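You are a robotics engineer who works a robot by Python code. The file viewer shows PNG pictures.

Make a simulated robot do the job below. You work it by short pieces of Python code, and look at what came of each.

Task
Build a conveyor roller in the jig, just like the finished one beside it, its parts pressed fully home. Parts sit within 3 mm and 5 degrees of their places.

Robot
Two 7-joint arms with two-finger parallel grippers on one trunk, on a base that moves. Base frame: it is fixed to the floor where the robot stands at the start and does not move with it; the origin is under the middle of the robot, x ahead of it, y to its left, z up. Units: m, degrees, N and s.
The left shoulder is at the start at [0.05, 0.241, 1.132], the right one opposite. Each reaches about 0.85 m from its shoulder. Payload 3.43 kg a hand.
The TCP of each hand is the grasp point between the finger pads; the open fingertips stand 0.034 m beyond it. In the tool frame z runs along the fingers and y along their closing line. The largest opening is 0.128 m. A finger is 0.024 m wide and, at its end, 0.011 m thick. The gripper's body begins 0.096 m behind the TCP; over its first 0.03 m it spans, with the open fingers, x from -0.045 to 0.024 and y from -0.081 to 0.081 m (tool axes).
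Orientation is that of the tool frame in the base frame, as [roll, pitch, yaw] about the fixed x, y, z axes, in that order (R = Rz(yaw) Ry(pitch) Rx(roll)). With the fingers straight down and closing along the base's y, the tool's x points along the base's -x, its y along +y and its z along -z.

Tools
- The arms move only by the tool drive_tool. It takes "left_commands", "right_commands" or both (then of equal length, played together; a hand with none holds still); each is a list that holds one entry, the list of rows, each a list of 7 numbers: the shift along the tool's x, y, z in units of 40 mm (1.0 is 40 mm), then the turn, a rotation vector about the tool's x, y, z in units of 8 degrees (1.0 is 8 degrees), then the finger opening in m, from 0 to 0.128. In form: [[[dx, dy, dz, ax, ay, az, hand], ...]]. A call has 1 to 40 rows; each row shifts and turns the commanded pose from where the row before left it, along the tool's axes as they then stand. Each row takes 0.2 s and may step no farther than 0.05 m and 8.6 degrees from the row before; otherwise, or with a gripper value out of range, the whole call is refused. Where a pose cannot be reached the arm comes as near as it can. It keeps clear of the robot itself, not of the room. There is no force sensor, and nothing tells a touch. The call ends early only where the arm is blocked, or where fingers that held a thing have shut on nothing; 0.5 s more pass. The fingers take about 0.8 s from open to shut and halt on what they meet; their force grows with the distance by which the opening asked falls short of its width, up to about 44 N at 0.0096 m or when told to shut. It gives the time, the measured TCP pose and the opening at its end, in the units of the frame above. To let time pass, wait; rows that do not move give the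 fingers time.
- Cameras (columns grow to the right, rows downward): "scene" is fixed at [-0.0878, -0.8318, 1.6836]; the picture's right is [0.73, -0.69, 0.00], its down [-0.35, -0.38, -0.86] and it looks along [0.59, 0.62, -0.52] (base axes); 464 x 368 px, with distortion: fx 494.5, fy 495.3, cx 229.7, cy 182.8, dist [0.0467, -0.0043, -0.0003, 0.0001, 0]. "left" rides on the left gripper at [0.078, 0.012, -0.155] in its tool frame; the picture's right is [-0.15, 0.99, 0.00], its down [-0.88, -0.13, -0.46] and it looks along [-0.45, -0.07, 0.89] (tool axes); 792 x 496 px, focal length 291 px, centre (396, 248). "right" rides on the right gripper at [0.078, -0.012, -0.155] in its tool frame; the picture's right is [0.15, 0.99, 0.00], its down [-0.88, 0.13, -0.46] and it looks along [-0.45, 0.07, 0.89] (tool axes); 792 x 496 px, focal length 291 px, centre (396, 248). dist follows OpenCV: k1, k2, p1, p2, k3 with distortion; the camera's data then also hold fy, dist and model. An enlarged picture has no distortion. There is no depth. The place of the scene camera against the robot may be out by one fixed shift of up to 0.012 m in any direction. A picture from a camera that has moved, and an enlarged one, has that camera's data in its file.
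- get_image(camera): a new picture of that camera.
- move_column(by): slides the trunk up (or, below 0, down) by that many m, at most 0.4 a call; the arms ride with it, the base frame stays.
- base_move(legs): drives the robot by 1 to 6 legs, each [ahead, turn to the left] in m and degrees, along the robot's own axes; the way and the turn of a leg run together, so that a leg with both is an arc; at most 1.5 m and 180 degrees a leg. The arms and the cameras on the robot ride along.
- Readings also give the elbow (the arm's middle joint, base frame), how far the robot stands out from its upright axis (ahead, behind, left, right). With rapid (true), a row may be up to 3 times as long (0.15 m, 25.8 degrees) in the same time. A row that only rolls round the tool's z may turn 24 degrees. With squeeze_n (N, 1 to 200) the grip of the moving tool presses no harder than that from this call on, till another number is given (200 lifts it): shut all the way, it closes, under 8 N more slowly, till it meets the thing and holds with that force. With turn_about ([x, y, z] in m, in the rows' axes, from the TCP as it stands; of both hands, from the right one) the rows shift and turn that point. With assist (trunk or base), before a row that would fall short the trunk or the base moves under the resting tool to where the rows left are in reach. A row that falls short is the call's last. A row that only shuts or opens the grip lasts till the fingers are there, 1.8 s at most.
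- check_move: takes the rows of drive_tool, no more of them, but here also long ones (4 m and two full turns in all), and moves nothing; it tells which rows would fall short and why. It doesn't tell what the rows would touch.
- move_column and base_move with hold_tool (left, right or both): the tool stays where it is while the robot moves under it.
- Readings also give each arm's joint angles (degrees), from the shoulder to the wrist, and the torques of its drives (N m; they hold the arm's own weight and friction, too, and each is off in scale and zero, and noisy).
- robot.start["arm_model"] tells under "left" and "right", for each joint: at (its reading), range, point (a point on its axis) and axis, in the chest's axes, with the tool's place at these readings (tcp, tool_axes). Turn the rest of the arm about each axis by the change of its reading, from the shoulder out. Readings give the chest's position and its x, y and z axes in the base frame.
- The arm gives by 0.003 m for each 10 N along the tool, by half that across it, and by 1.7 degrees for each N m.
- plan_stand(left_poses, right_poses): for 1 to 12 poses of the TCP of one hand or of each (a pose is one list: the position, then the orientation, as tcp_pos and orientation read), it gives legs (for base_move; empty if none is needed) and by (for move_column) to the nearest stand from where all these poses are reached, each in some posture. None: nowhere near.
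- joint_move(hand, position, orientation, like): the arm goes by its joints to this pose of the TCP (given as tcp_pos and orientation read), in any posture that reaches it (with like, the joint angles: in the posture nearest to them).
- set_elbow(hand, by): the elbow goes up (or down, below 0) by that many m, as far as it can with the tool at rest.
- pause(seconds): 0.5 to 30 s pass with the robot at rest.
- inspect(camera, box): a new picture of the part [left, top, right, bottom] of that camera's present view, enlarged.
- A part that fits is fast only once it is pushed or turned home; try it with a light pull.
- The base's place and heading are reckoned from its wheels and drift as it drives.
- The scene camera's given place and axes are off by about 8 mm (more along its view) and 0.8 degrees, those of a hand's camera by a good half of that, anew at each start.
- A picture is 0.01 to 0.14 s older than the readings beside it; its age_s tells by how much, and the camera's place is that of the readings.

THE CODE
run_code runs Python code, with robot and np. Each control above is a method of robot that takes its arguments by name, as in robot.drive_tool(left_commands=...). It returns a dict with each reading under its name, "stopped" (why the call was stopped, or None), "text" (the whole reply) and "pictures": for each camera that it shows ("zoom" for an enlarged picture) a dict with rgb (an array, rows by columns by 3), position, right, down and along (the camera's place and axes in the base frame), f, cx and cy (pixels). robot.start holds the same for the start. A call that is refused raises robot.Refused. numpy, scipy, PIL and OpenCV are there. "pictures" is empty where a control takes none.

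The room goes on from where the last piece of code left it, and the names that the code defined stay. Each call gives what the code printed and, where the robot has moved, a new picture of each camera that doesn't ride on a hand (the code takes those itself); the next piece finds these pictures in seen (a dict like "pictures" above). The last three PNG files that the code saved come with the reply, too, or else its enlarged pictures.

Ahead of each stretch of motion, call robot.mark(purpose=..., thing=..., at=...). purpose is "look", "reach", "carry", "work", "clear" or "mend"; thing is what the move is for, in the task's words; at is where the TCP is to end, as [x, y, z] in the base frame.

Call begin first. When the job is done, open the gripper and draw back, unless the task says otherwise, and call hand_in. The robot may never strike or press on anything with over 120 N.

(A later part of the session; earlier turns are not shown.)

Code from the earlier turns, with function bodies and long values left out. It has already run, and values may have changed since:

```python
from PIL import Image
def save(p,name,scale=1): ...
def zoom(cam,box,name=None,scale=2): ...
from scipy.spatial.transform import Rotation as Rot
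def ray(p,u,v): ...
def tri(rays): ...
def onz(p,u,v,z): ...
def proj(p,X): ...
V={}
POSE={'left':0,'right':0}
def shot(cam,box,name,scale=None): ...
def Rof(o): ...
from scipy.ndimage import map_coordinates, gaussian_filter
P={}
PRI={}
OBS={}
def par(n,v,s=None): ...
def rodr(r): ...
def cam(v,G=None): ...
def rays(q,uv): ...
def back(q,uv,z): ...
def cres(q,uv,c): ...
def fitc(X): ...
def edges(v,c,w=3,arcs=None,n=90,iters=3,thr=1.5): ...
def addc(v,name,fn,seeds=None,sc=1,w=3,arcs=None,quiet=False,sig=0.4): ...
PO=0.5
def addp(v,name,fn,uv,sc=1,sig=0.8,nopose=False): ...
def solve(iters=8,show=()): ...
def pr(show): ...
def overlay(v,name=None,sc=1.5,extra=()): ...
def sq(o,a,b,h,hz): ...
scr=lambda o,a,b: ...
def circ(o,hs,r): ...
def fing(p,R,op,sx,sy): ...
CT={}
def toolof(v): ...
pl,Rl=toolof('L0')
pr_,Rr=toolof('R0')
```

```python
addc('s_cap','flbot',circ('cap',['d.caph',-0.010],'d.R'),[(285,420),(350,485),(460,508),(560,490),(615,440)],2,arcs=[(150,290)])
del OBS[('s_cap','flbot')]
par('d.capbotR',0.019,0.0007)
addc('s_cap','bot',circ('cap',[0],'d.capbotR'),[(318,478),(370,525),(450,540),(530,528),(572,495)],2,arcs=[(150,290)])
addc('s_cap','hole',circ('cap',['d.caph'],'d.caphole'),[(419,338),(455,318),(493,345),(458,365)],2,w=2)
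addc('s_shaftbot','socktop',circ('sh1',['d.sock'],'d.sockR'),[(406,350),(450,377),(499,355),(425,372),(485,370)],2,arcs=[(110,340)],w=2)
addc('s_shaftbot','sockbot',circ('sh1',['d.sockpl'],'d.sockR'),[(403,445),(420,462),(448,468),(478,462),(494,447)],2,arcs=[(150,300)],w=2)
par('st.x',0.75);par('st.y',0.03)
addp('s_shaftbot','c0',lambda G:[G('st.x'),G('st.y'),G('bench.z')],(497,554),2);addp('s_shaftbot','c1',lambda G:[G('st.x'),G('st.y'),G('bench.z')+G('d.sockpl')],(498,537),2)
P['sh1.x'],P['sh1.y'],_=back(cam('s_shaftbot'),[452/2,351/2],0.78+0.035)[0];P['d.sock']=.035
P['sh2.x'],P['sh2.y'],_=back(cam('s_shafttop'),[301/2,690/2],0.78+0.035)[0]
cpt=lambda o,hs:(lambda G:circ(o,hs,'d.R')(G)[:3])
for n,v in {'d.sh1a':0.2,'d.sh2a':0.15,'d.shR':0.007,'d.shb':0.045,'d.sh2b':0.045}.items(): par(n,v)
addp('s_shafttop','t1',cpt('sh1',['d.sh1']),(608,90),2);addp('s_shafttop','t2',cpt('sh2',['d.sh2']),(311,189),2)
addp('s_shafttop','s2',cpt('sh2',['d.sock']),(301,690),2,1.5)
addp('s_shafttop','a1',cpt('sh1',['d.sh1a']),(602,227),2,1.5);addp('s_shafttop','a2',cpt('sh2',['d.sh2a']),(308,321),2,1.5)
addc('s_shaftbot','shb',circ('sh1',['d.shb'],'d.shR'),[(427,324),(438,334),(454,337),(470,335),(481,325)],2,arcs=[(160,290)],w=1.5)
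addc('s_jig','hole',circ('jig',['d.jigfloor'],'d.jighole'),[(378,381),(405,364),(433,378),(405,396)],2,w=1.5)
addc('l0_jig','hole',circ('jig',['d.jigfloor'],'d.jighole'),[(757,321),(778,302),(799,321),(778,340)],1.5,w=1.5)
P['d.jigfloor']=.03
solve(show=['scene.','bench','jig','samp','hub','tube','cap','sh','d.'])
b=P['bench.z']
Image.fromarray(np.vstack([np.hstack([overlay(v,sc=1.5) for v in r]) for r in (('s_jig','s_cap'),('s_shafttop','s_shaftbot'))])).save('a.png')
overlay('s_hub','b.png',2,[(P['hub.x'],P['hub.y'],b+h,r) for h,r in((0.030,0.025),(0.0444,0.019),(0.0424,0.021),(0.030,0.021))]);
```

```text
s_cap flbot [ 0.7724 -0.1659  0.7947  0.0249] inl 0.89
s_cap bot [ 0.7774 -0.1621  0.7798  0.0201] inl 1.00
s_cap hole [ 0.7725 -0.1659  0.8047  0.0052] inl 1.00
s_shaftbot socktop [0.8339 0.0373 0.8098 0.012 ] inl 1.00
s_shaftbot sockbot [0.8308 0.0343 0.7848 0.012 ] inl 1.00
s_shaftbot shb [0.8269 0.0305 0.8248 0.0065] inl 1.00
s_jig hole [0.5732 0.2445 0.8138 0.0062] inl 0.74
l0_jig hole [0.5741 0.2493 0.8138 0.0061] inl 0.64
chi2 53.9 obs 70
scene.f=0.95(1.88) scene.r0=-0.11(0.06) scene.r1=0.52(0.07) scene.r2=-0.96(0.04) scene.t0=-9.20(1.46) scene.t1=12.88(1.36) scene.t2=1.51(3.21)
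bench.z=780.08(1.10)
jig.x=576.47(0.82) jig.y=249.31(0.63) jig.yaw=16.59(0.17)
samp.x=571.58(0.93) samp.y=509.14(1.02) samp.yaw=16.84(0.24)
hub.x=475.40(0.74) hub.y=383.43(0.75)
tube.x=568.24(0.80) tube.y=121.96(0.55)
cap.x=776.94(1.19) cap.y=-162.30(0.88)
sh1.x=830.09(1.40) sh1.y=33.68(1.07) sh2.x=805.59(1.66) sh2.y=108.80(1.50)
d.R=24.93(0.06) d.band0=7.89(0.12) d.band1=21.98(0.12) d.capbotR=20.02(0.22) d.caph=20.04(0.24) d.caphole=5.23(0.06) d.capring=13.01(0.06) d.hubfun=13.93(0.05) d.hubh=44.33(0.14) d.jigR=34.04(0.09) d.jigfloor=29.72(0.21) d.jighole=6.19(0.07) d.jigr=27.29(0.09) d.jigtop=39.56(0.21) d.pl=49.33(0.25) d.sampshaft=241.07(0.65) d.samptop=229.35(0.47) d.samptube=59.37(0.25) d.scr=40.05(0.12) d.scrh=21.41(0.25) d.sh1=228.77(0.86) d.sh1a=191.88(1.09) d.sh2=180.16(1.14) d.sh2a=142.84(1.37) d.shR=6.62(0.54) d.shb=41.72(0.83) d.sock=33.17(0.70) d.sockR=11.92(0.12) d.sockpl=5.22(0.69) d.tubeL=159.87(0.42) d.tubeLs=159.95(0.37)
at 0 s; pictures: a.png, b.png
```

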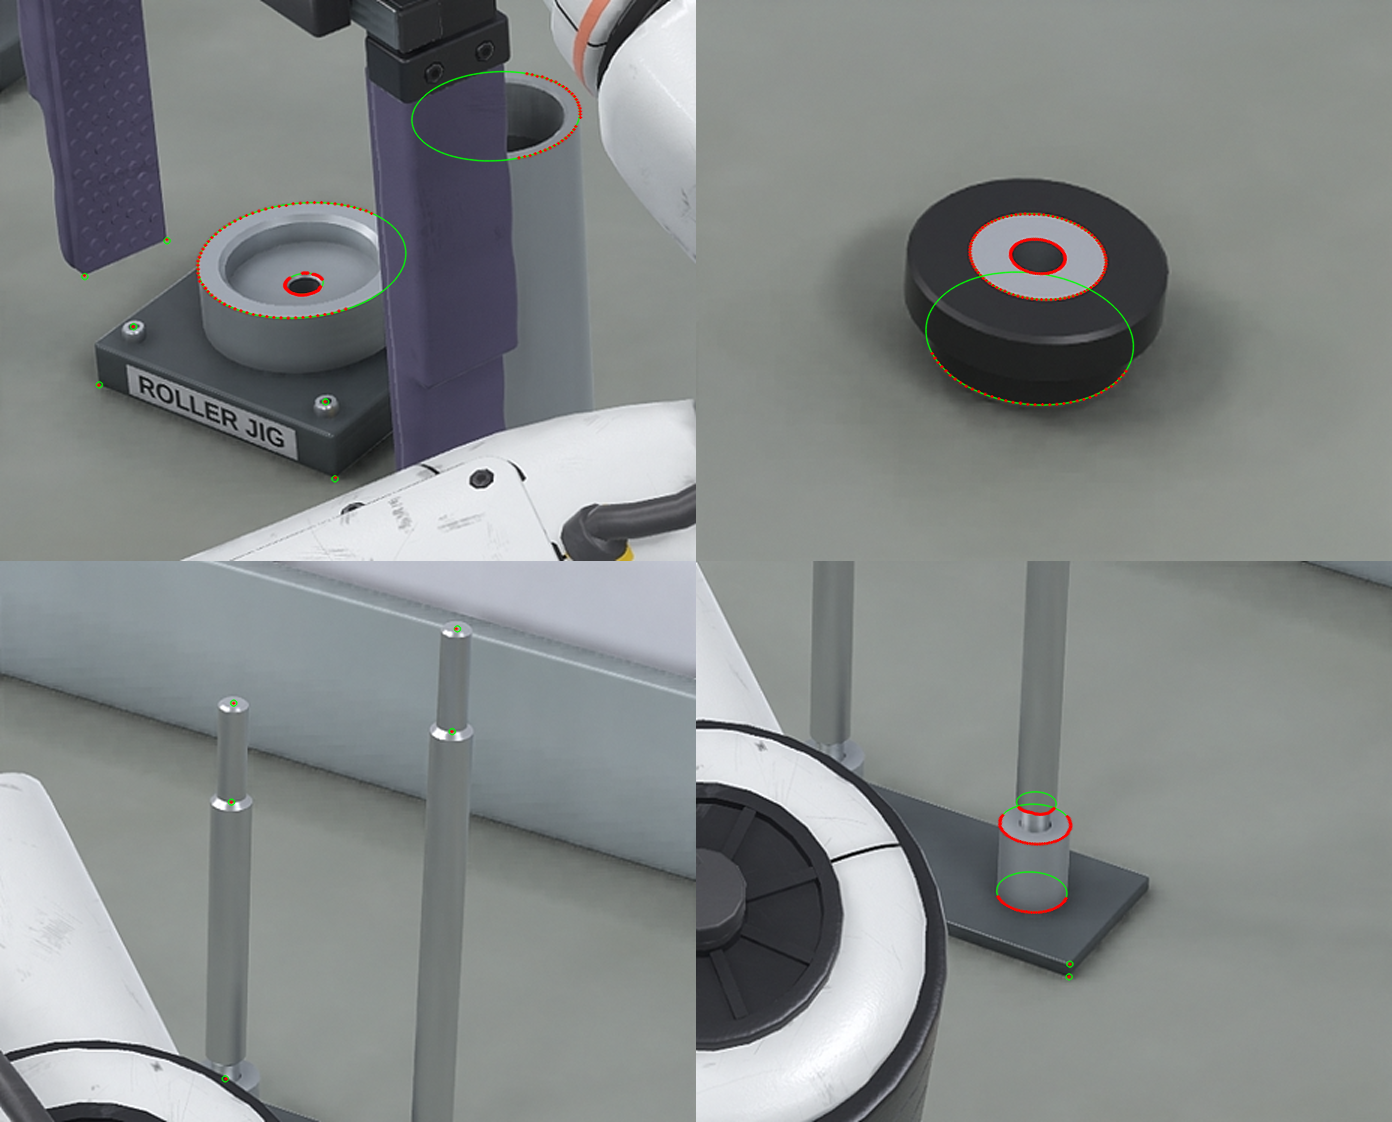

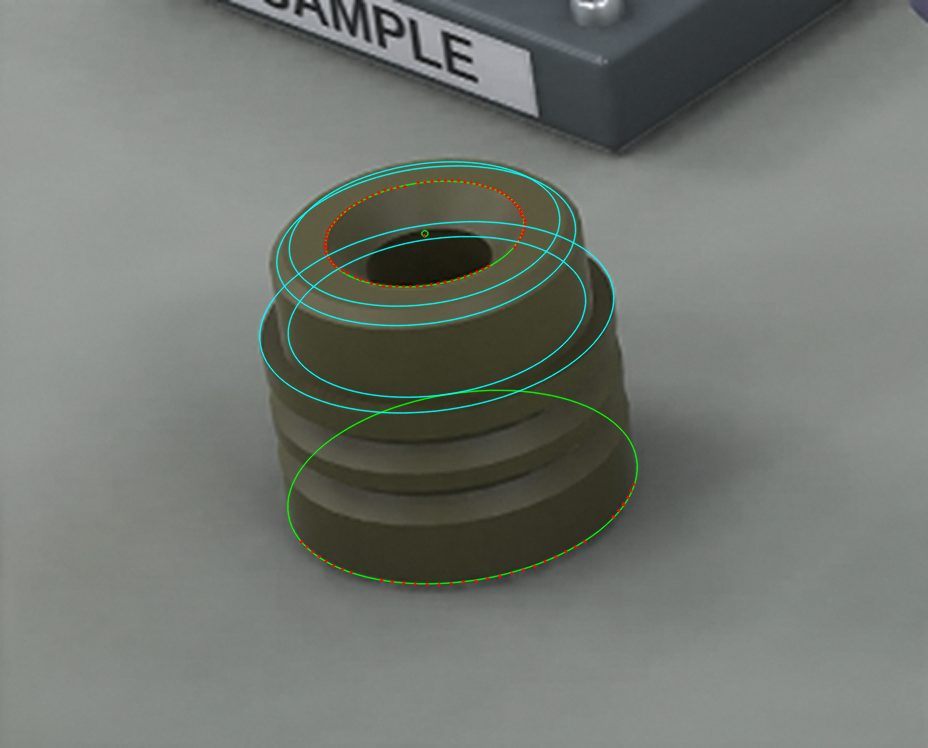

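```python
b=P['bench.z']
n=np.array([np.cos(P['jig.yaw']),np.sin(P['jig.yaw']),0]);t=np.array([-n[1],n[0],0])
for v,uvs,sc in (('L0',[(1125,22),(700,222),(460,335),(1100,460)],1.5),('R0',[(430,380),(1180,283)],1.5)):
    X=back(cam(v),np.array(uvs)/sc,b);print(v,X,X@n,X@t)
for uv in [(765,822),(940,520),(240,312)]:
    X=onz(cam('S0'),uv[0]/2.5,uv[1]/2.5,b);print('S',X,X@n,X@t)
print('wheelR',tri([ray(cam('L0'),355/1.5,115/1.5),ray(cam('R0'),580/1.5,68/1.5)]))
print('wheelL',tri([ray(cam('L0'),505/1.5,90/1.5),ray(cam('R0'),738/1.5,95/1.5)]))
print('footL',tri([ray(cam('L0'),780/1.5,130/1.5),ray(cam('R0'),898/1.5,210/1.5)]))
print('footR',tri([ray(cam('L0'),435/1.5,303/1.5),ray(cam('R0'),502/1.5,268/1.5)]))
o=[180,0,196.6-360]
print(robot.plan_stand(left_poses=[[.475,.383,.83]+o,[.576,.249,.86]+o,[.568,.122,.92]+o,[.576,.249,1.17]+o],right_poses=[[.83,.034,.98]+o,[.83,.034,1.1]+o,[.576,.249,1.1]+o,[.576,.249,.98]+o,[.777,-.162,.82]+o])['text'])
shot('scene',[0,120,200,280],'s_rob',2)
```

```text
L0 [[0.2647 0.7776 0.7801]
 [0.3875 0.3669 0.7801]
 [0.4813 0.0533 0.7801]
 [0.8221 0.9475 0.7801]] [0.4756 0.4761 0.4765 1.0584] [ 0.6696  0.241  -0.0863  0.6734]
R0 [[ 0.566  -0.247   0.7801]
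 [ 0.3273  0.5601  0.7801]] [0.472  0.4736] [-0.3983  0.4433]
S [ 0.6047 -0.3671  0.7801] 0.47472969223754014 -0.5244169598052858
S [ 1.1681 -0.1961  0.7801] 1.0634600783419377 -0.5213902867837922
S [0.8202 0.9493 0.7801] 1.0571218871406658 0.6756253196018106
wheelR (array([ 0.1898, -0.1212,  0.4802]), [np.float64(0.002623345834499717), np.float64(0.0026233458344997315)])
wheelL (array([0.1868, 0.124 , 0.4457]), [np.float64(0.0006751860844136618), np.float64(0.0006751860844136365)])
footL (array([ 0.3245,  0.7462, -0.0043]), [np.float64(9.886504499815833e-05), np.float64(9.886504499812938e-05)])
footR (array([ 0.6477, -0.3101, -0.0347]), [np.float64(0.002966232549323372), np.float64(0.0029662325493232254)])
legs: [[0.3, 0.0], [0.0, 30.0]]
by: 0.0
at 0 s; pictures: scene, s_rob.png
```

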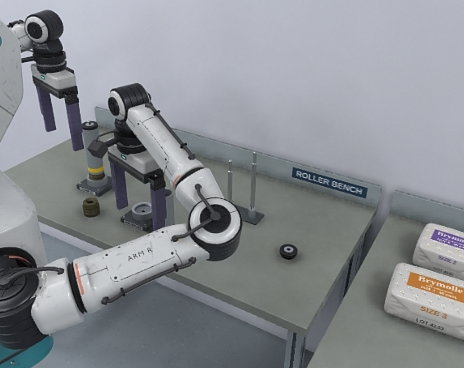

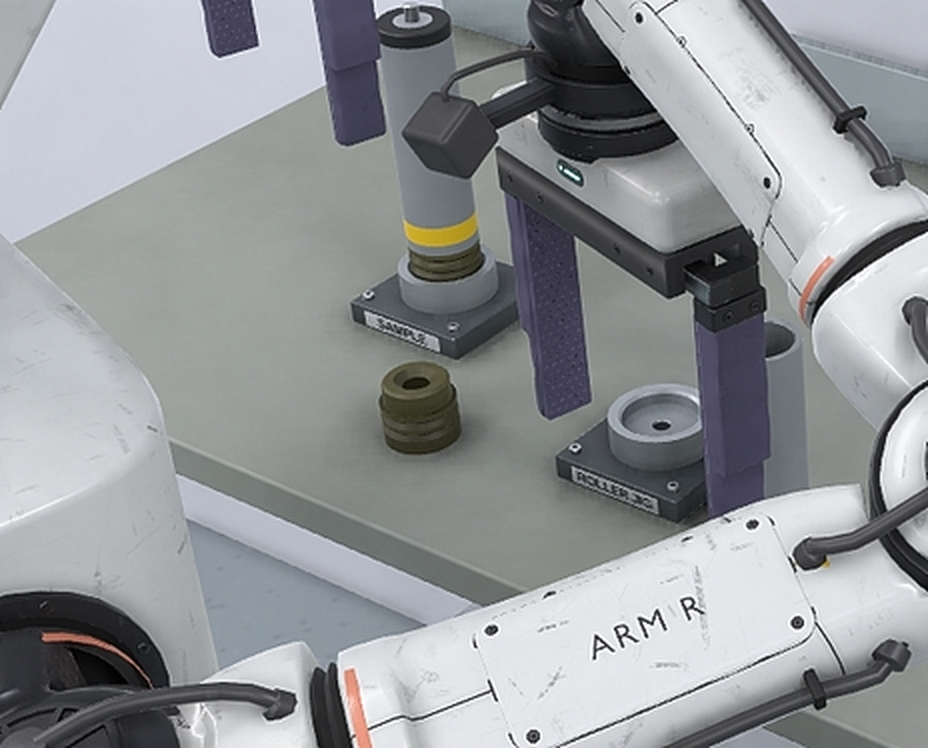

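```python
AM=robot.start['arm_model']
def fk(h,q,pts=False):
    m=AM[h];R=np.eye(3);t=np.zeros(3);out=[]
    for i in range(7):
        a=np.array(m['axis'][i]);a=a/np.linalg.norm(a);p=np.array(m['point'][i])
        out.append(R@p+t)
        Ri=rodr(a*np.radians(q[i]-m['at'][i]));t=t+R@(p-Ri@p);R=R@Ri
    T=R@np.array(m['tcp'])+t;RT=R@np.array(m['tool_axes']).T
    return (T,RT,out) if pts else (T,RT)
for h in AM:
    p=np.array(AM[h]['point']);print(h,np.linalg.norm(p[3]-p[1]),np.linalg.norm(p[5]-p[3]))
    for e in (2,20,40,60):
        q=list(AM[h]['at']);q[3]=e;_,_,o=fk(h,q,True);print(e,np.linalg.norm(o[5]-o[1]))
def Rz(d): return Rot.from_euler('z',d,degrees=True).as_matrix()
def down(yaw): return Rz(yaw)@np.diag([-1.,1,-1])
def rowsto(p,R,poses,op):
    rows=[]
    for k,(p1,R1) in enumerate(poses):
        o=op[k] if hasattr(op,'__len__') else op
        rows.append([float(x) for x in list(R.T@(p1-p)/0.04)+list(np.degrees(Rot.from_matrix(R.T@R1).as_rotvec())/8)+[o]]);p,R=p1,R1
    return rows
def test(stand,h,pts,dz=0):
    x,y,hd=stand
    poses=[(Rz(-hd)@(np.array(p[:3])-[x,y,dz]),down(p[3]-hd)) for p in pts]
    r=robot.check_move(**{h+'_commands':[rowsto(np.array(robot.start[h+'_tcp_pos']),Rof(robot.start[h+'_orientation']),poses,0.08)]})
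    print(h,r['text'])
def arc(L,a):
    th=np.radians(a);return (L*np.sin(th)/th,L*(1-np.cos(th))/th,a)
for st in (arc(0.21,17),arc(0.21,24)):
    print(st)
    test(st,'left',[(.475,.383,.95,17),(.475,.383,.82,17),(.576,.249,.9,17),(.576,.249,.85,17),(.568,.122,1.0,17),(.568,.122,.9,17),(.576,.249,1.17,17),(.576,.249,.95,17),(.576,.249,1.08,17)])
    test(st,'right',[(.83,.034,1.08,17),(.83,.034,.97,17),(.83,.034,1.05,17),(.576,.249,1.07,17),(.576,.249,.98,17),(.576,.249,1.08,17),(.777,-.162,1.0,17),(.777,-.162,.82,17),(.576,.249,1.08,17)])
```

```text
left 0.3106520400705587 0.30062285342268974
2 0.6105696730515079
20 0.6076459680431413
40 0.586869578852368
60 0.5482671629115021
right 0.3106346245993837 0.30062583056018327
2 0.6105537186836539
20 0.6076350706255245
40 0.5868645897496017
60 0.5482682106530984
(np.float64(0.2069323290134215), np.float64(0.030926243782563045), 17)
left left hand would fall short: row 5, 6, 7 (row 5: the arm would meet the other arm; short by 0.095 m and 0.0 degrees; another posture of the arm reaches the last pose; with assist the robot looks for a place from which the rows are in reach)
right every row is in reach
(np.float64(0.20391256393867022), np.float64(0.043342953472122296), 24)
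left left hand would fall short: row 5, 6, 7 (row 5: the arm would meet the other arm; short by 0.165 m and 0.0 degrees; another posture of the arm reaches the last pose; with assist the robot looks for a place from which the rows are in reach)
right every row is in reach
at 0 s; pictures: scene
```

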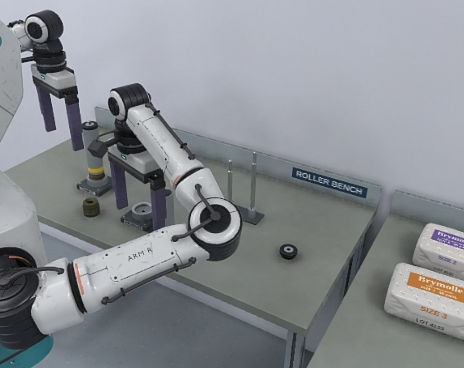

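```python
def testm(stand,pts,dz=0):
    x,y,hd=stand;h='right'
    poses=[(Rz(-hd)@(np.array(p[:3])-[x,y,dz])*[1,-1,1],down(-(p[3]-hd))) for p in pts]
    r=robot.check_move(**{h+'_commands':[rowsto(np.array(robot.start[h+'_tcp_pos']),Rof(robot.start[h+'_orientation']),poses,0.08)]})
    print(h,r['text'])
st=arc(0.22,17);print(st)
testm(st,[(.475,.383,.95,17),(.475,.383,.82,17),(.576,.249,.9,17),(.576,.249,.85,17),(.568,.122,1.0,17),(.568,.122,.9,17),(.568,.122,1.1,17),(.576,.249,1.2,17),(.576,.249,.95,17),(.576,.249,1.08,17)])
for h in ('left','right'): print(Rz(17)@robot.start[h+'_tcp_pos']+[st[0],st[1],0],Rz(17)@robot.start[h+'_elbow']+[st[0],st[1],0])
```

```text
(np.float64(0.21678624944263208), np.float64(0.03239892205792319), 17)
right every row is in reach
[0.4975 0.3726 1.1545] [0.2932 0.544  1.2528]
[0.5881 0.0671 1.081 ] [ 0.6399 -0.1974  1.187 ]
at 0 s; pictures: scene
```

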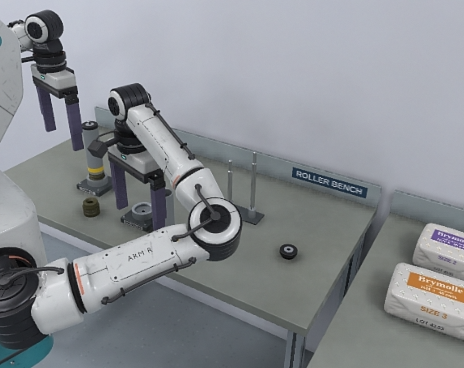

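```python
robot.mark(purpose='reach',thing='drive hub of the roller',at=[0.4975,0.3726,1.1545])
LAST=robot.base_move(legs=[[0.22,17]])
print(LAST['text'])
POSE['left']=1;POSE['right']=1
shot('left',None,'L1',1.5);shot('right',None,'R1',1.5);
```

```text
time_s: 1.9
left_tcp_pos: [0.4882, 0.377, 1.1553]
left_orientation: [-180.0, 0.0, -162.2]
left_opening: 0.1279
left_joint angles: [124.6, 50.8, -84.0, 103.3, 121.3, -115.2, 61.0]
left_joint torques: [10.0, -4.26, 3.96, -2.23, 0.01, -0.08, -0.05]
left_elbow: [0.283, 0.5466, 1.2506]
right_tcp_pos: [0.5829, 0.0721, 1.0813]
right_orientation: [-180.0, 0.1, -162.4]
right_opening: 0.128
right_joint angles: [99.5, 23.0, -65.2, 105.4, 107.3, -114.5, 88.1]
right_joint torques: [12.43, 0.46, 5.73, -1.31, -0.06, 0.02, 0.02]
right_elbow: [0.6353, -0.1918, 1.1903]
trunk travel left (down, up): [-0.303, 0.098]
robot x, y, heading: [0.2108, 0.0333, 17.7]
stands out: [0.414, 0.28, 0.533, 0.41]
chest position: [0.2106, 0.0344, 1.1308]
chest axes: [[0.9534, 0.3017, -0.0003], [-0.3017, 0.9534, -0.0001], [0.0002, 0.0002, 1.0]]
at 2 s; pictures: scene, L1.png, R1.png
```

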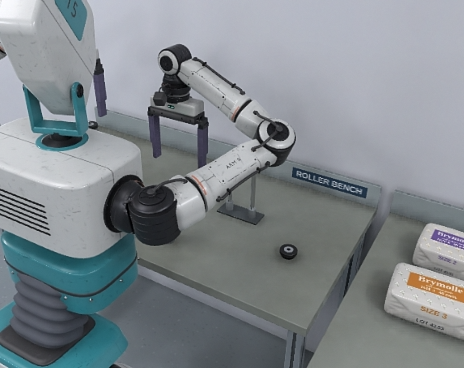

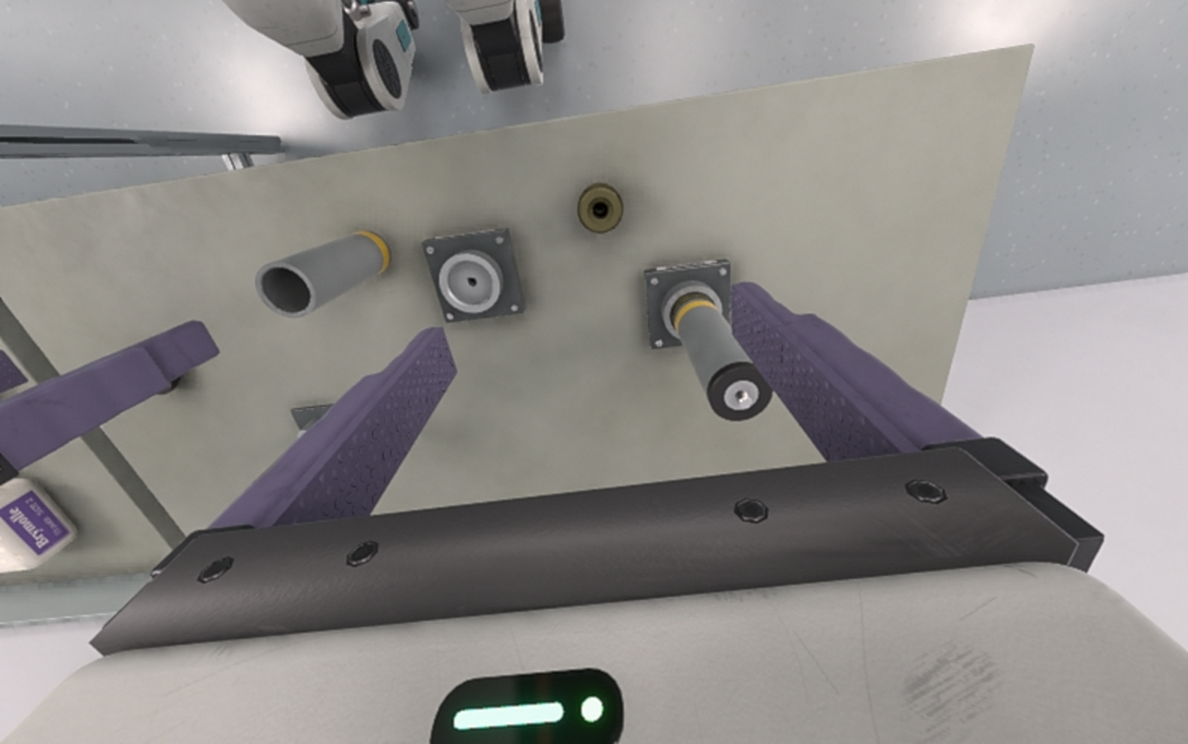

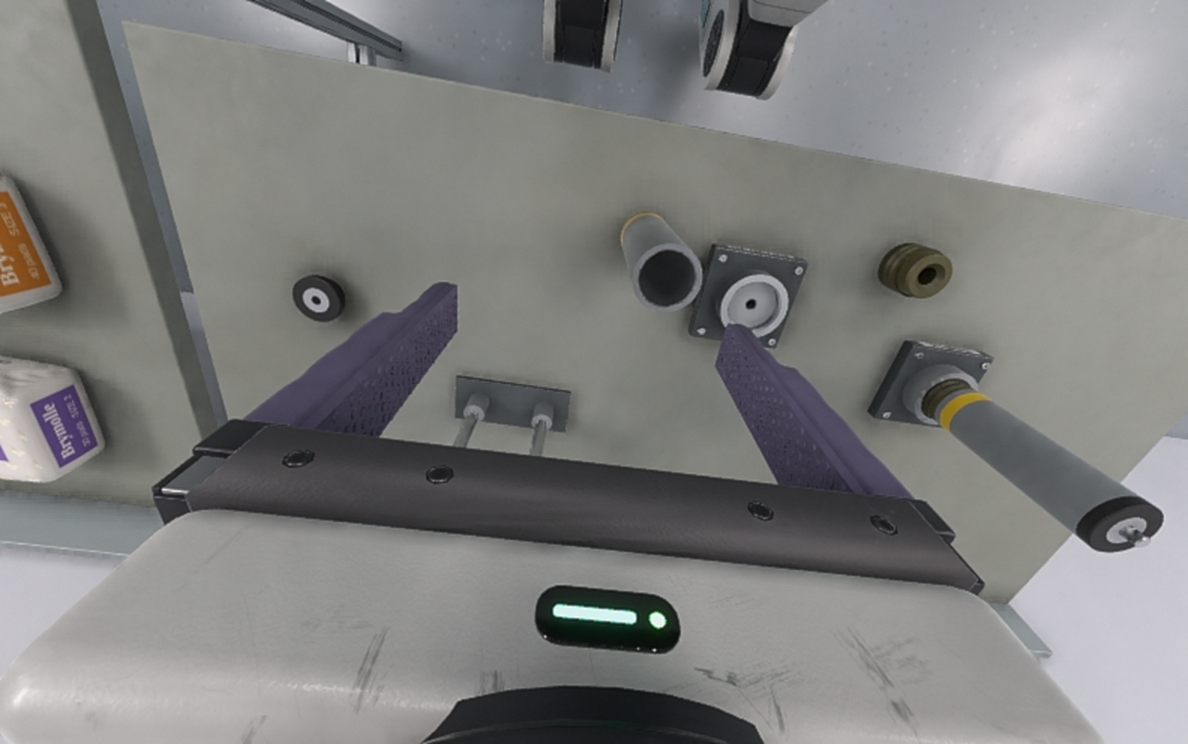

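```python
par('odo.x',0,0.004);par('odo.y',0,0.004);par('odo.yaw',0,np.radians(0.7))
_cam0=cam
def odoT(G):
    R=rodr([0,0,G('odo.yaw')]);c=np.array([0.2,0.03,0]);return R,c-R@c+[G('odo.x'),G('odo.y'),0]
def cam(v,G=None):
    G=G or P.__getitem__;q=_cam0(v,G);p=V[v] if isinstance(v,str) else v
    if p['pose'][1]==0 and not p.get('_nopose'):
        R,t=odoT(G);q['position']=R@q['position']+t
        for k in('right','down','along'): q[k]=R@q[k]
    return q
def wrapodo(fn):
    def g(G): R,t=odoT(G);return R@fn(G)+t
    return g
addp('s_lf','f1',wrapodo(fing(pl,Rl,0.128,1,1)),(218,334),2,1.2);addp('s_lf','f2',wrapodo(fing(pl,Rl,0.128,-1,1)),(322,302),2,1.2)
addp('s_jig','f1',wrapodo(fing(pr_,Rr,0.128,1,1)),(112,367),2,1.2);addp('s_jig','f2',wrapodo(fing(pr_,Rr,0.128,-1,1)),(222,319),2,1.2)
def full(c):
    nm=f'{c[0].upper()}{POSE.get(c,0)}'
    if nm not in V: shot(c,None,nm)
    return nm
def zshot(c,tag,x,y,z0,z1,r,minw=None):
    q=cam(full(c));W,H=(464,368) if c=='scene' else (792,496)
    uv=proj(q,[[x+r*np.cos(a),y+r*np.sin(a),z] for a in np.arange(12)*np.pi/6 for z in(z0,z1)])
    lo,hi=uv.min(0)-4,uv.max(0)+4;w=min(W,max(hi[0]-lo[0],(hi[1]-lo[1])*W/H,minw or W/6));h=w*H/W
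    cx=np.clip((lo[0]+hi[0])/2,w/2,W-w/2);cy=np.clip((lo[1]+hi[1])/2,h/2,H-h/2)
    nm=f'{c[0]}{POSE.get(c,0)}_{tag}';shot(c,[cx-w/2,cy-h/2,cx+w/2,cy+h/2],nm);return nm
def oshot(c,o,h0,h1,r,tag=None): return zshot(c,tag or o,P[o+'.x'],P[o+'.y'],P['bench.z']+h0,P['bench.z']+h1,r)
G0=P.__getitem__
C=dict(jigR=circ('jig',['d.jigtop'],'d.jigR'),jigr=circ('jig',['d.jigtop'],'d.jigr'),tubeR=circ('tube',['d.tubeL'],'d.R'),tband0=circ('tube',['d.band0'],'d.R'),tband1=circ('tube',['d.band1'],'d.R'),
 fun=circ('hub',['d.hubh'],'d.hubfun'),hubbot=circ('hub',[0],'d.R'),sring=circ('samp',['d.samptop'],'d.capring'),sband0=circ('samp',['d.samptube','d.band0'],'d.R'),sband1=circ('samp',['d.samptube','d.band1'],'d.R'),
 sjigR=circ('samp',['d.jigtop'],'d.jigR'),cring=circ('cap',['d.caph'],'d.capring'),chole=circ('cap',['d.caph'],'d.caphole'),sock1=circ('sh1',['d.sockpl'],'d.sockR'),sock2=circ('sh2',['d.sockpl'],'d.sockR'))
def mosaic(ims,name,cols=2):
    while len(ims)%cols: ims.append(np.zeros_like(ims[0]))
    Image.fromarray(np.vstack([np.hstack(ims[i:i+cols]) for i in range(0,len(ims),cols)])).save(name)
ex=[f(G0) for f in C.values()]
for c,fn in (('left','a.png'),('right','b.png')):
    vs=[oshot(c,'jig',0,.04,.06),oshot(c,'hub',0,.045,.03),oshot(c,'tube',0,.16,.03),oshot(c,'samp',0.02,.08,.05,'sampbot'),oshot(c,'samp',0.22,.24,.03,'samptop')]
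    if c=='right': vs+=[oshot(c,'cap',0,.02,.03),zshot(c,'sock',.818,.07,.78,.83,.07)]
    mosaic([overlay(v,sc=0.8,extra=ex) for v in vs],fn)
```

```text
at 2 s; pictures: a.png, b.png
```

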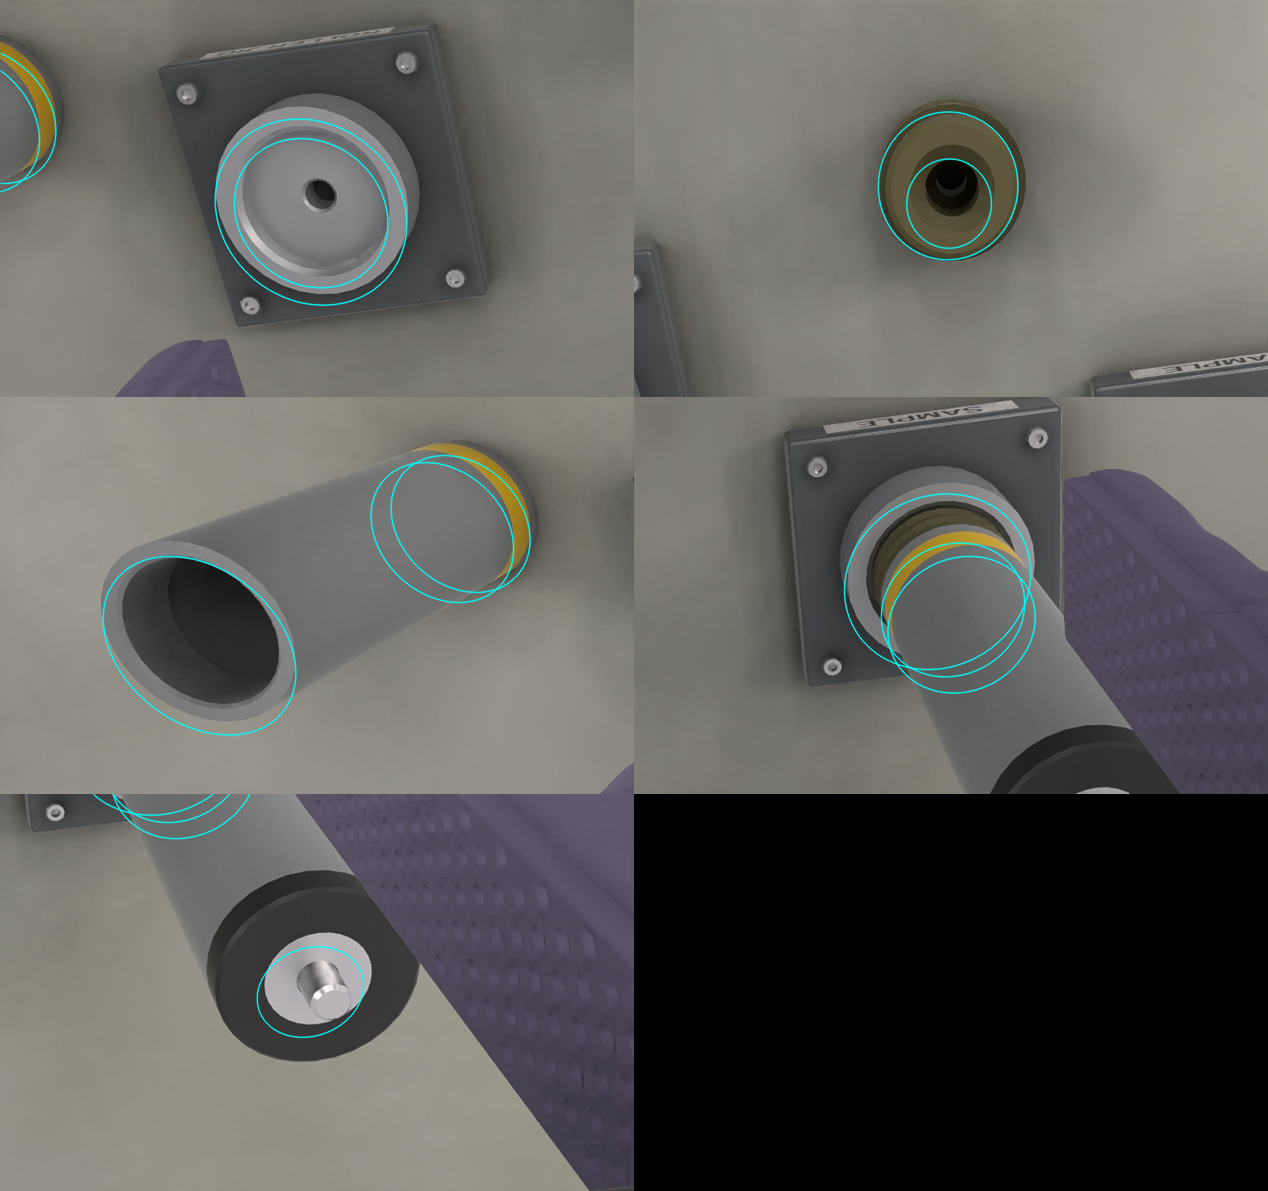

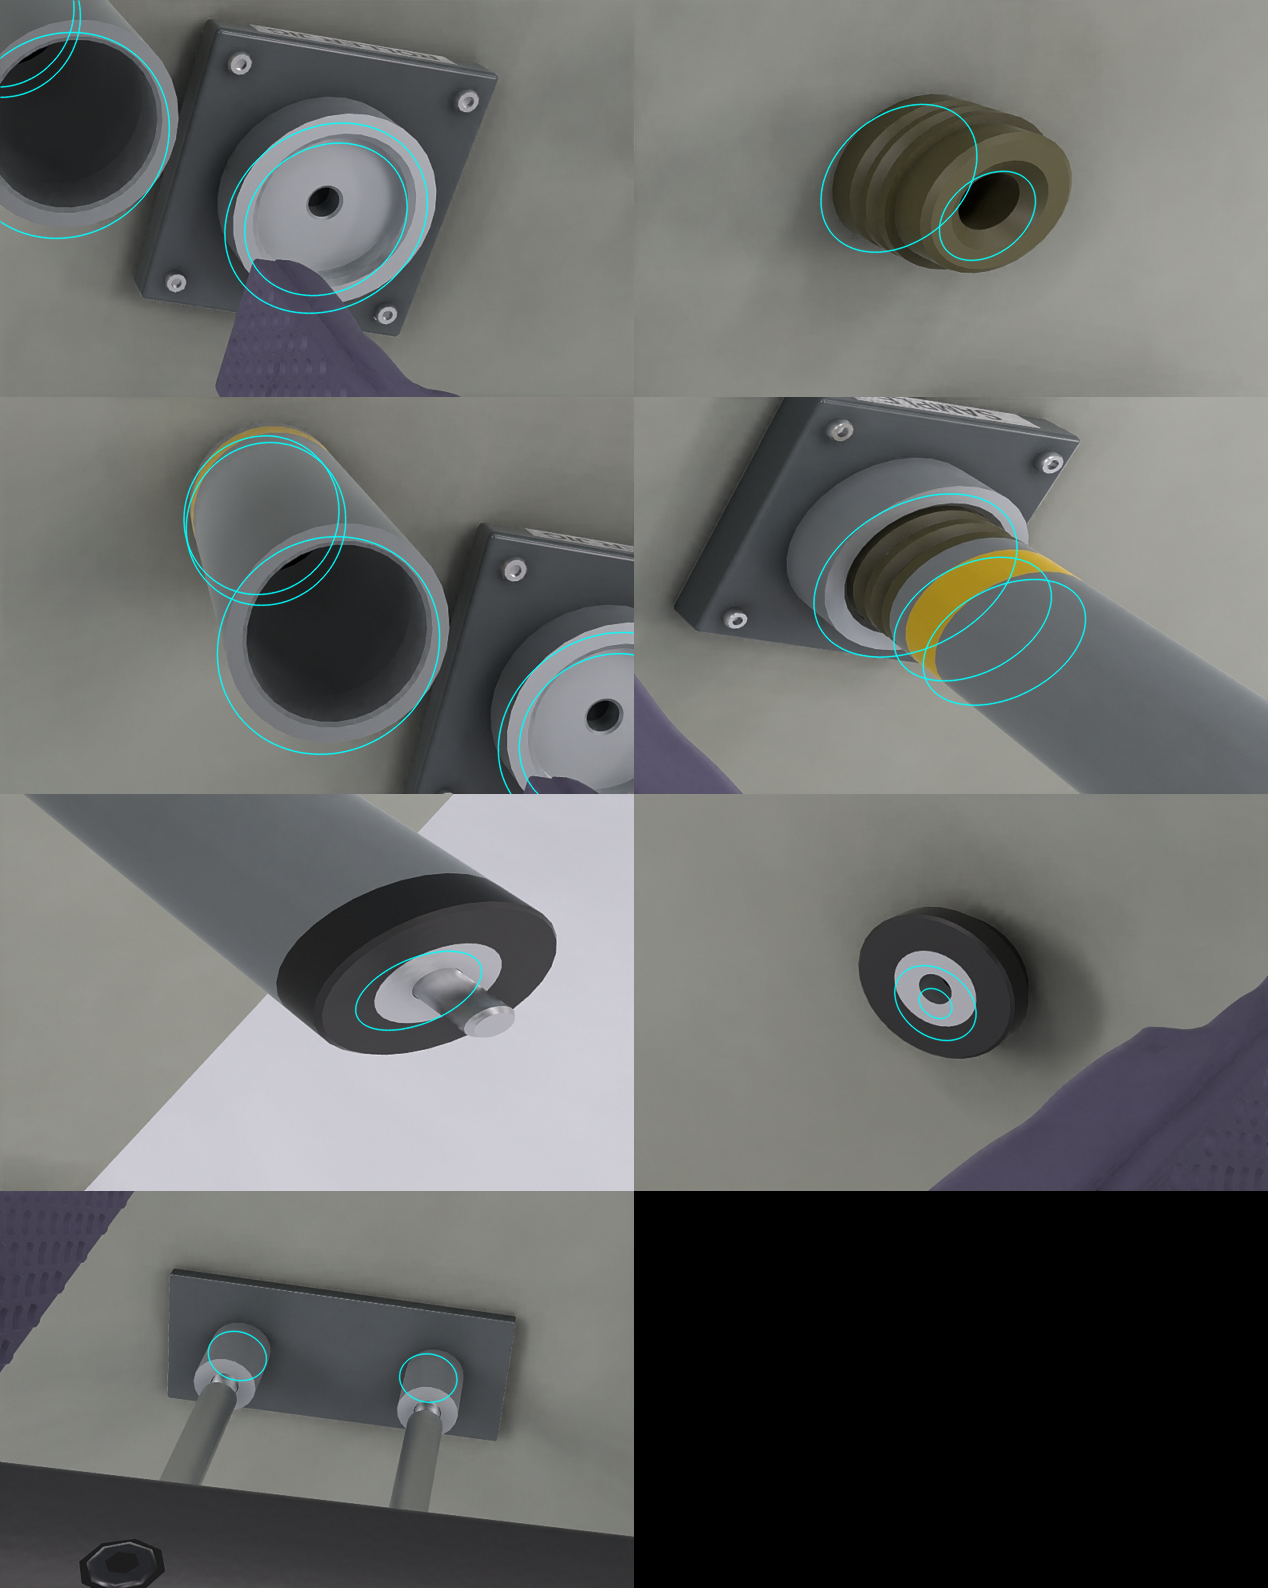

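```python
def near(v,fn,half=60):
    c=fn(G0);d=cam(v)['position'][:2]-c[:2];a=np.degrees(np.arctan2(d[1],d[0]));return [(a-half,a+half)]
def auto(v,name,fn=None,S=22,arcs=None,w=2,minfr=0.5,sig=0.4):
    fn=fn or C[name]
    if isinstance(arcs,(int,float)): arcs=near(v,fn,arcs)
    p=V[v];q=cam(v);x,y,z,r=fn(G0)
    if '_g' not in p: p['_g']=gaussian_filter(p['rgb'].astype(float),(0.8,0.8,0))
    gy,gx=np.gradient(p['_g'],axis=(0,1));H,W=gx.shape[:2]
    a=np.linspace(0,360,120,endpoint=False)
    if arcs: a=a[np.any([((a-lo)%360)<=(hi-lo) for lo,hi in arcs],0)]
    a=np.radians(a);Cc=lambda a:np.stack([x+r*np.cos(a),y+r*np.sin(a),np.full_like(a,z)],1)
    p0=proj(q,Cc(a))-PO;t=proj(q,Cc(a+1e-3))-PO-p0;t/=np.linalg.norm(t,axis=1)[:,None]
    best=(-1,0,0)
    for dx in range(-S,S+1):
        for dy in range(-S,S+1):
            u=np.clip(np.round(p0[:,0]+dx).astype(int),0,W-1);vv=np.clip(np.round(p0[:,1]+dy).astype(int),0,H-1)
            s=np.sqrt(np.linalg.norm(gx[vv,u]*t[:,1:2]-gy[vv,u]*t[:,0:1],axis=1)).mean()
            if s>best[0]: best=(s,dx,dy)
    try:
        addc(v,name,fn,p0+best[1:],1,w,arcs,quiet=True,sig=sig)
    except Exception as e: print(v,name,'fail',e);return
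    uv=OBS[(v,name)]['uv'];fr=len(uv)/(len(a)*0.75)
    c=fitc(back(q,uv+PO,z)) if len(uv)>4 else (0,0,0)
    print(v,name,'shift',best[1:],'d mm',((np.array(c)-[x,y,r])*1000).round(2),'inl %.2f'%fr)
    if fr<minfr: del OBS[(v,name)];print('   dropped')
auto('l1_jig','jigR');auto('l1_hub','fun');auto('l1_tube','tubeR');auto('l1_samptop','sring',arcs=120)
auto('r1_jig','jigR',arcs=[(50,330)]);auto('r1_hub','fun');auto('r1_tube','tubeR');auto('r1_samptop','sring',S=30,arcs=130);auto('r1_cap','cring')
solve(show=['odo','scene.','left.','right.','bench','jig','samp','hub','tube','cap','sh'])
```

```text
l1_jig jigR shift (1, -15) d mm [-4.38  0.23 -0.01] inl 1.00
l1_hub fun shift (4, -18) d mm [-4.47  0.34  0.01] inl 0.98
l1_tube tubeR shift (-2, -19) d mm [-4.16  0.26  0.06] inl 0.97
l1_samptop sring shift (9, -17) d mm [-4.03  0.72  0.02] inl 1.00
r1_jig jigR shift (11, -11) d mm [-3.85  0.79 -0.02] inl 0.99
r1_hub fun shift (16, -13) d mm [-4.11  1.03  0.04] inl 0.96
r1_tube tubeR shift (12, -16) d mm [-3.35  0.39 -0.01] inl 0.96
r1_samptop sring shift (24, -10) d mm [-3.61  1.78  0.06] inl 1.01
r1_cap cring shift (0, -18) d mm [-5.11 -0.91  0.03] inl 1.00
chi2 98.1 obs 79
odo.x=-3.75(0.63) odo.y=0.10(0.74) odo.yaw=0.03(0.09)
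scene.f=0.78(1.84) scene.r0=-0.07(0.05) scene.r1=0.49(0.07) scene.r2=-0.91(0.04) scene.t0=-8.21(1.40) scene.t1=13.98(1.15) scene.t2=1.19(3.04)
left.f=-0.18(1.42) left.r0=0.12(0.08) left.r1=-0.24(0.08) left.r2=0.27(0.07) left.t0=3.46(0.35) left.t1=3.41(0.57) left.t2=5.54(0.93)
right.f=0.62(1.21) right.r0=-0.43(0.08) right.r1=-0.14(0.08) right.r2=0.12(0.07) right.t0=1.48(0.35) right.t1=4.25(0.58) right.t2=-8.48(0.92)
bench.z=780.36(0.96)
jig.x=572.71(0.66) jig.y=250.00(0.46) jig.yaw=16.70(0.17)
samp.x=567.45(0.77) samp.y=509.63(0.63) samp.yaw=16.86(0.21)
hub.x=471.39(0.69) hub.y=383.88(0.54)
tube.x=564.84(0.66) tube.y=122.60(0.45)
cap.x=772.02(0.91) cap.y=-162.92(0.80)
sh1.x=825.88(1.13) sh1.y=33.69(0.99) sh2.x=801.52(1.47) sh2.y=108.82(1.44)
at 2 s; pictures: none, as the robot has not moved
```

```python
auto('l1_jig','jigr',S=2);auto('l1_tube','tband0',S=2,arcs=55);auto('l1_tube','tband1',S=2,arcs=55);auto('l1_sampbot','sband0',S=2,arcs=55);auto('l1_sampbot','sband1',S=2,arcs=55);auto('l1_sampbot','sjigR',S=2,arcs=100)
auto('r1_hub','hubbot',S=2,arcs=70);auto('r1_sampbot','sband0',S=2,arcs=55);auto('r1_sampbot','sband1',S=2,arcs=55);auto('r1_sampbot','sjigR',S=2,arcs=100)
C['sockt1']=circ('sh1',['d.sock'],'d.sockR');C['sockt2']=circ('sh2',['d.sock'],'d.sockR')
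auto('r1_sock','sockt1',S=4,arcs=120);auto('r1_sock','sockt2',S=5,arcs=120)
solve(show=['bench','jig','hub','tube','cap','sh'])
from scipy.spatial.transform import Slerp
def meas(h,r=None):
    r=r or LAST;return np.array(r[h+'_tcp_pos']),Rof(r[h+'_orientation'])
CMD={h:meas(h) for h in('left','right')};OP={'left':0.128,'right':0.128}
def curve(pts,rad=0.03):
    pts=[np.array(p,float) for p in pts];out=[pts[0]]
    for i in range(1,len(pts)-1):
        a,b,c=pts[i-1:i+2];r=rad[i-1] if hasattr(rad,'__len__') else rad
        la,lc=np.linalg.norm(a-b),np.linalg.norm(c-b)
        A=b+(a-b)/la*min(r,la*(0.999 if i==1 else 0.5));B=b+(c-b)/lc*min(r,lc*(0.999 if i==len(pts)-2 else 0.5))
        out+=[(1-s)**2*A+2*s*(1-s)*b+s*s*B for s in np.linspace(0,1,15)]
    out.append(pts[-1]);out=np.array(out)
    return out,np.r_[0,np.cumsum(np.linalg.norm(np.diff(out,axis=0),axis=1)+1e-9)]
def prof(n):
    k=max(1,min(3,n//3));v=np.minimum(1,np.minimum(np.arange(1,n+1),np.arange(n,0,-1))/(k+1));return np.cumsum(v)/v.sum()
def go(step=0.04,check=True,nmin=1,say=True,**kw):
    hands={h:kw.pop(h) for h in('left','right') if h in kw};n=nmin;cv={}
    for h,s in hands.items():
        cv[h]=curve([CMD[h][0]]+list(s.get('pts',[CMD[h][0]])),s.get('rad',0.03))
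        ang=np.degrees(Rot.from_matrix(CMD[h][1].T@s.get('R',CMD[h][1])).magnitude())
        while np.diff(np.r_[0,prof(n)]).max()*max(cv[h][1][-1]/step,ang/7)>1: n+=1
    args={};end={}
    for h,s in hands.items():
        u=prof(n);X,d=cv[h];sl=Slerp([0,1],Rot.from_matrix([CMD[h][1],s.get('R',CMD[h][1])]))
        poses=[(np.array([np.interp(k*d[-1],d,X[:,j]) for j in range(3)]),sl(min(k,1)).as_matrix()) for k in u]
        o1=s.get('op',OP[h]);args[h+'_commands']=[rowsto(*CMD[h],poses,[float(np.clip(OP[h]+(o1-OP[h])*min(1,k*1.5),0,0.128)) for k in u])];end[h]=(poses[-1],o1)
    if check:
        t=robot.check_move(**args)['text']
        if 'short' in t: print('CHECK',t);return None
    r=robot.drive_tool(**args,**kw);globals()['LAST']=r
    for h in hands: CMD[h],OP[h]=end[h]
    for h in POSE: POSE[h]+=1
    if r['stopped']: print('STOPPED',r['stopped'])
    if say:
        for h in hands: rep(h)
    return r
def rep(h):
    p,R=meas(h);print(h,'t',LAST['time_s'],'tcp',p,'err mm',((p-CMD[h][0])*1000).round(1),'rot',np.degrees(Rot.from_matrix(R@CMD[h][1].T).as_rotvec()).round(2),'op',LAST[h+'_opening'],'\n   q',LAST[h+'_joint angles'],'tq',LAST[h+'_joint torques'],'chest',LAST['chest position'])
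YAW=17.5
tgt=[P['hub.x'],P['hub.y'],0.89]
robot.mark(purpose='reach',thing='drive hub (left hand) and long shaft (right hand)',at=tgt)
go(left=dict(pts=[tgt],R=down(YAW),op=0.08),right=dict(pts=[[P['sh1.x'],P['sh1.y'],1.075]],R=down(YAW),op=0.055))
shot('left',None,'L2',1.5);shot('right',None,'R2',1.5);
```

```text
l1_jig jigr shift (0, 0) d mm [-0.02 -0.02  0.01] inl 0.97
l1_tube tband0 shift (1, 0) d mm [-0.15  0.23 -0.05] inl 1.04
l1_tube tband1 shift (0, -1) d mm [-0.13  0.21 -0.06] inl 1.04
l1_sampbot sband0 shift (0, 0) d mm [ 0.1  -0.02  0.01] inl 1.01
l1_sampbot sband1 shift (0, 0) d mm [ 0.09 -0.04 -0.06] inl 1.01
l1_sampbot sjigR shift (0, 1) d mm [ 0.2   0.04 -0.01] inl 0.98
r1_hub hubbot shift (1, 0) d mm [0.01 0.23 0.02] inl 0.99
r1_sampbot sband0 shift (0, 0) d mm [ 0.04 -0.   -0.02] inl 0.97
r1_sampbot sband1 shift (0, 0) d mm [ 0.03 -0.15 -0.13] inl 0.97
r1_sampbot sjigR shift (1, 1) d mm [ 0.05  0.22 -0.01] inl 0.98
r1_sock sockt1 shift (1, 0) d mm [0.07 0.27 0.07] inl 0.98
r1_sock sockt2 shift (3, 5) d mm [1.37 1.76 0.07] inl 0.97
chi2 128.7 obs 91
  big ('s_cap', 'bot') 16.1 [-1.0335 -0.7937]
bench.z=779.96(0.88)
jig.x=572.79(0.64) jig.y=249.96(0.41) jig.yaw=16.67(0.17)
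hub.x=471.43(0.67) hub.y=383.97(0.48)
tube.x=564.90(0.65) tube.y=122.55(0.42)
cap.x=772.10(0.90) cap.y=-163.26(0.78)
sh1.x=826.31(0.85) sh1.y=33.72(0.65) sh2.x=803.21(0.80) sh2.y=110.42(0.59)
left t 4.4 tcp [0.4711 0.383  0.8885] err mm [-0.3 -1.  -1.5] rot [0.16 0.16 0.2 ] op 0.0817 
   q [102.6, 63.9, -105.5, 128.0, 91.7, -83.5, 63.2] tq [9.89, -1.6, 4.7, -0.15, 0.12, -0.06, -0.08] chest [0.2109, 0.0344, 1.1306]
right t 4.4 tcp [0.8276 0.0326 1.0746] err mm [ 1.3 -1.1 -0.4] rot [0.03 0.22 0.2 ] op 0.055 
   q [108.7, 19.3, -90.5, 50.3, 100.4, -105.7, 32.3] tq [17.21, 0.2, 4.69, -0.64, -0.14, 0.08, 0.05] chest [0.2109, 0.0344, 1.1306]
at 5 s; pictures: scene, L2.png, R2.png
```

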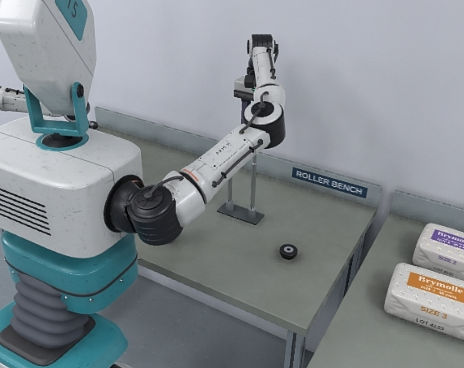

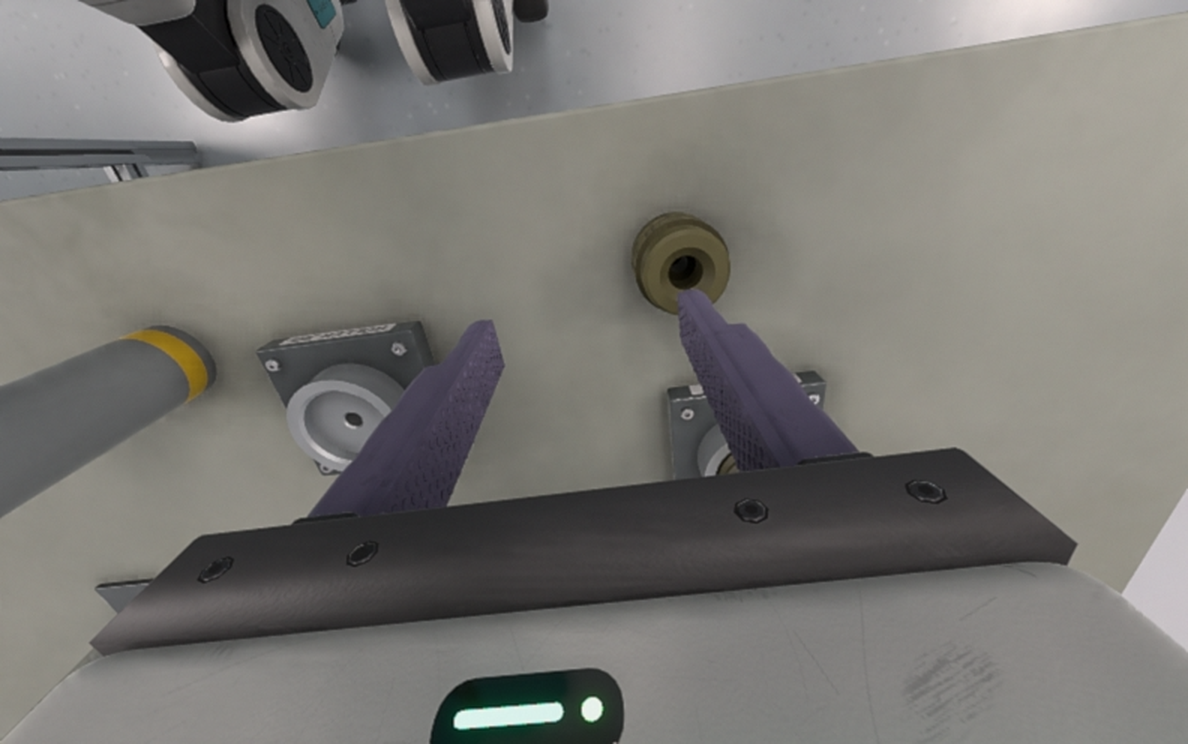

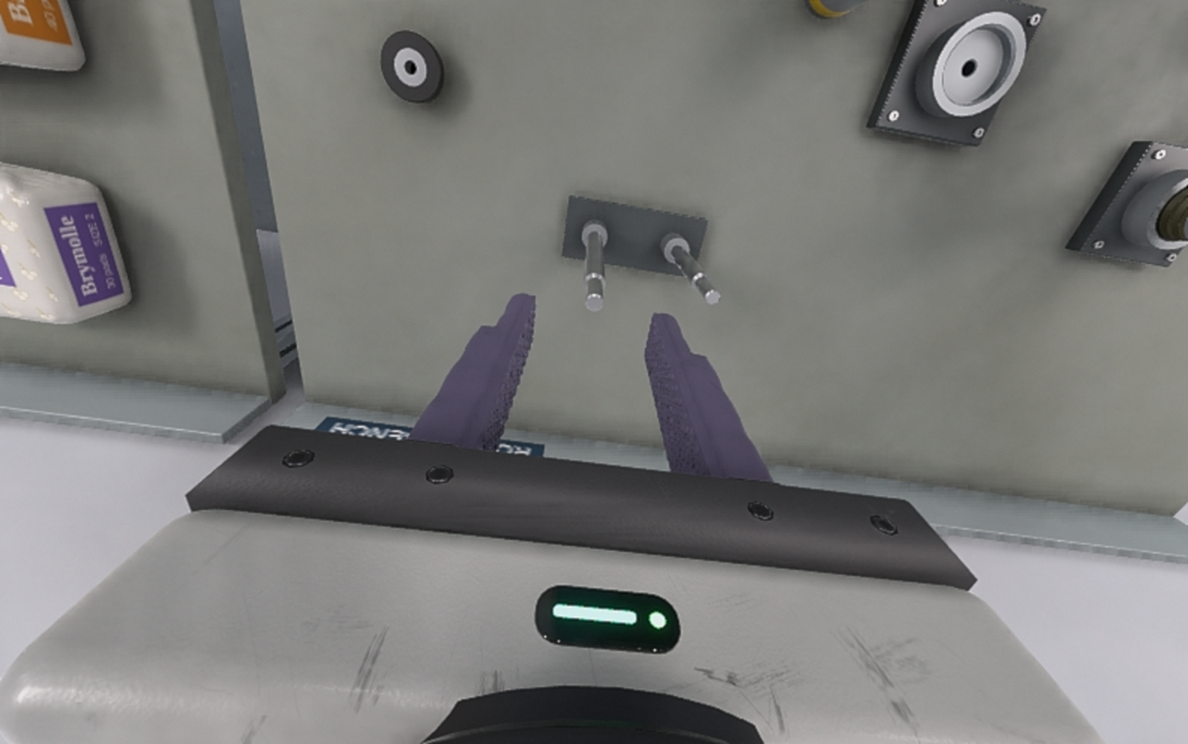

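```python
ex=[f(G0) for f in C.values()]
overlay('L2','a.png',1.5,ex)
shot('left',None,'L2b',1.5)
print(back(cam('L2'),[686/1.5,273/1.5],P['bench.z']+P['d.hubh']))
print(toolof('L2'))
```

```text
[[0.4465 0.4286 0.8242]]
(array([0.4723, 0.3832, 0.8902]), array([[-0.9527, -0.304 , -0.0019],
       [-0.304 ,  0.9527,  0.0021],
       [ 0.0012,  0.0026, -1.    ]]))
at 5 s; pictures: a.png, L2b.png
```

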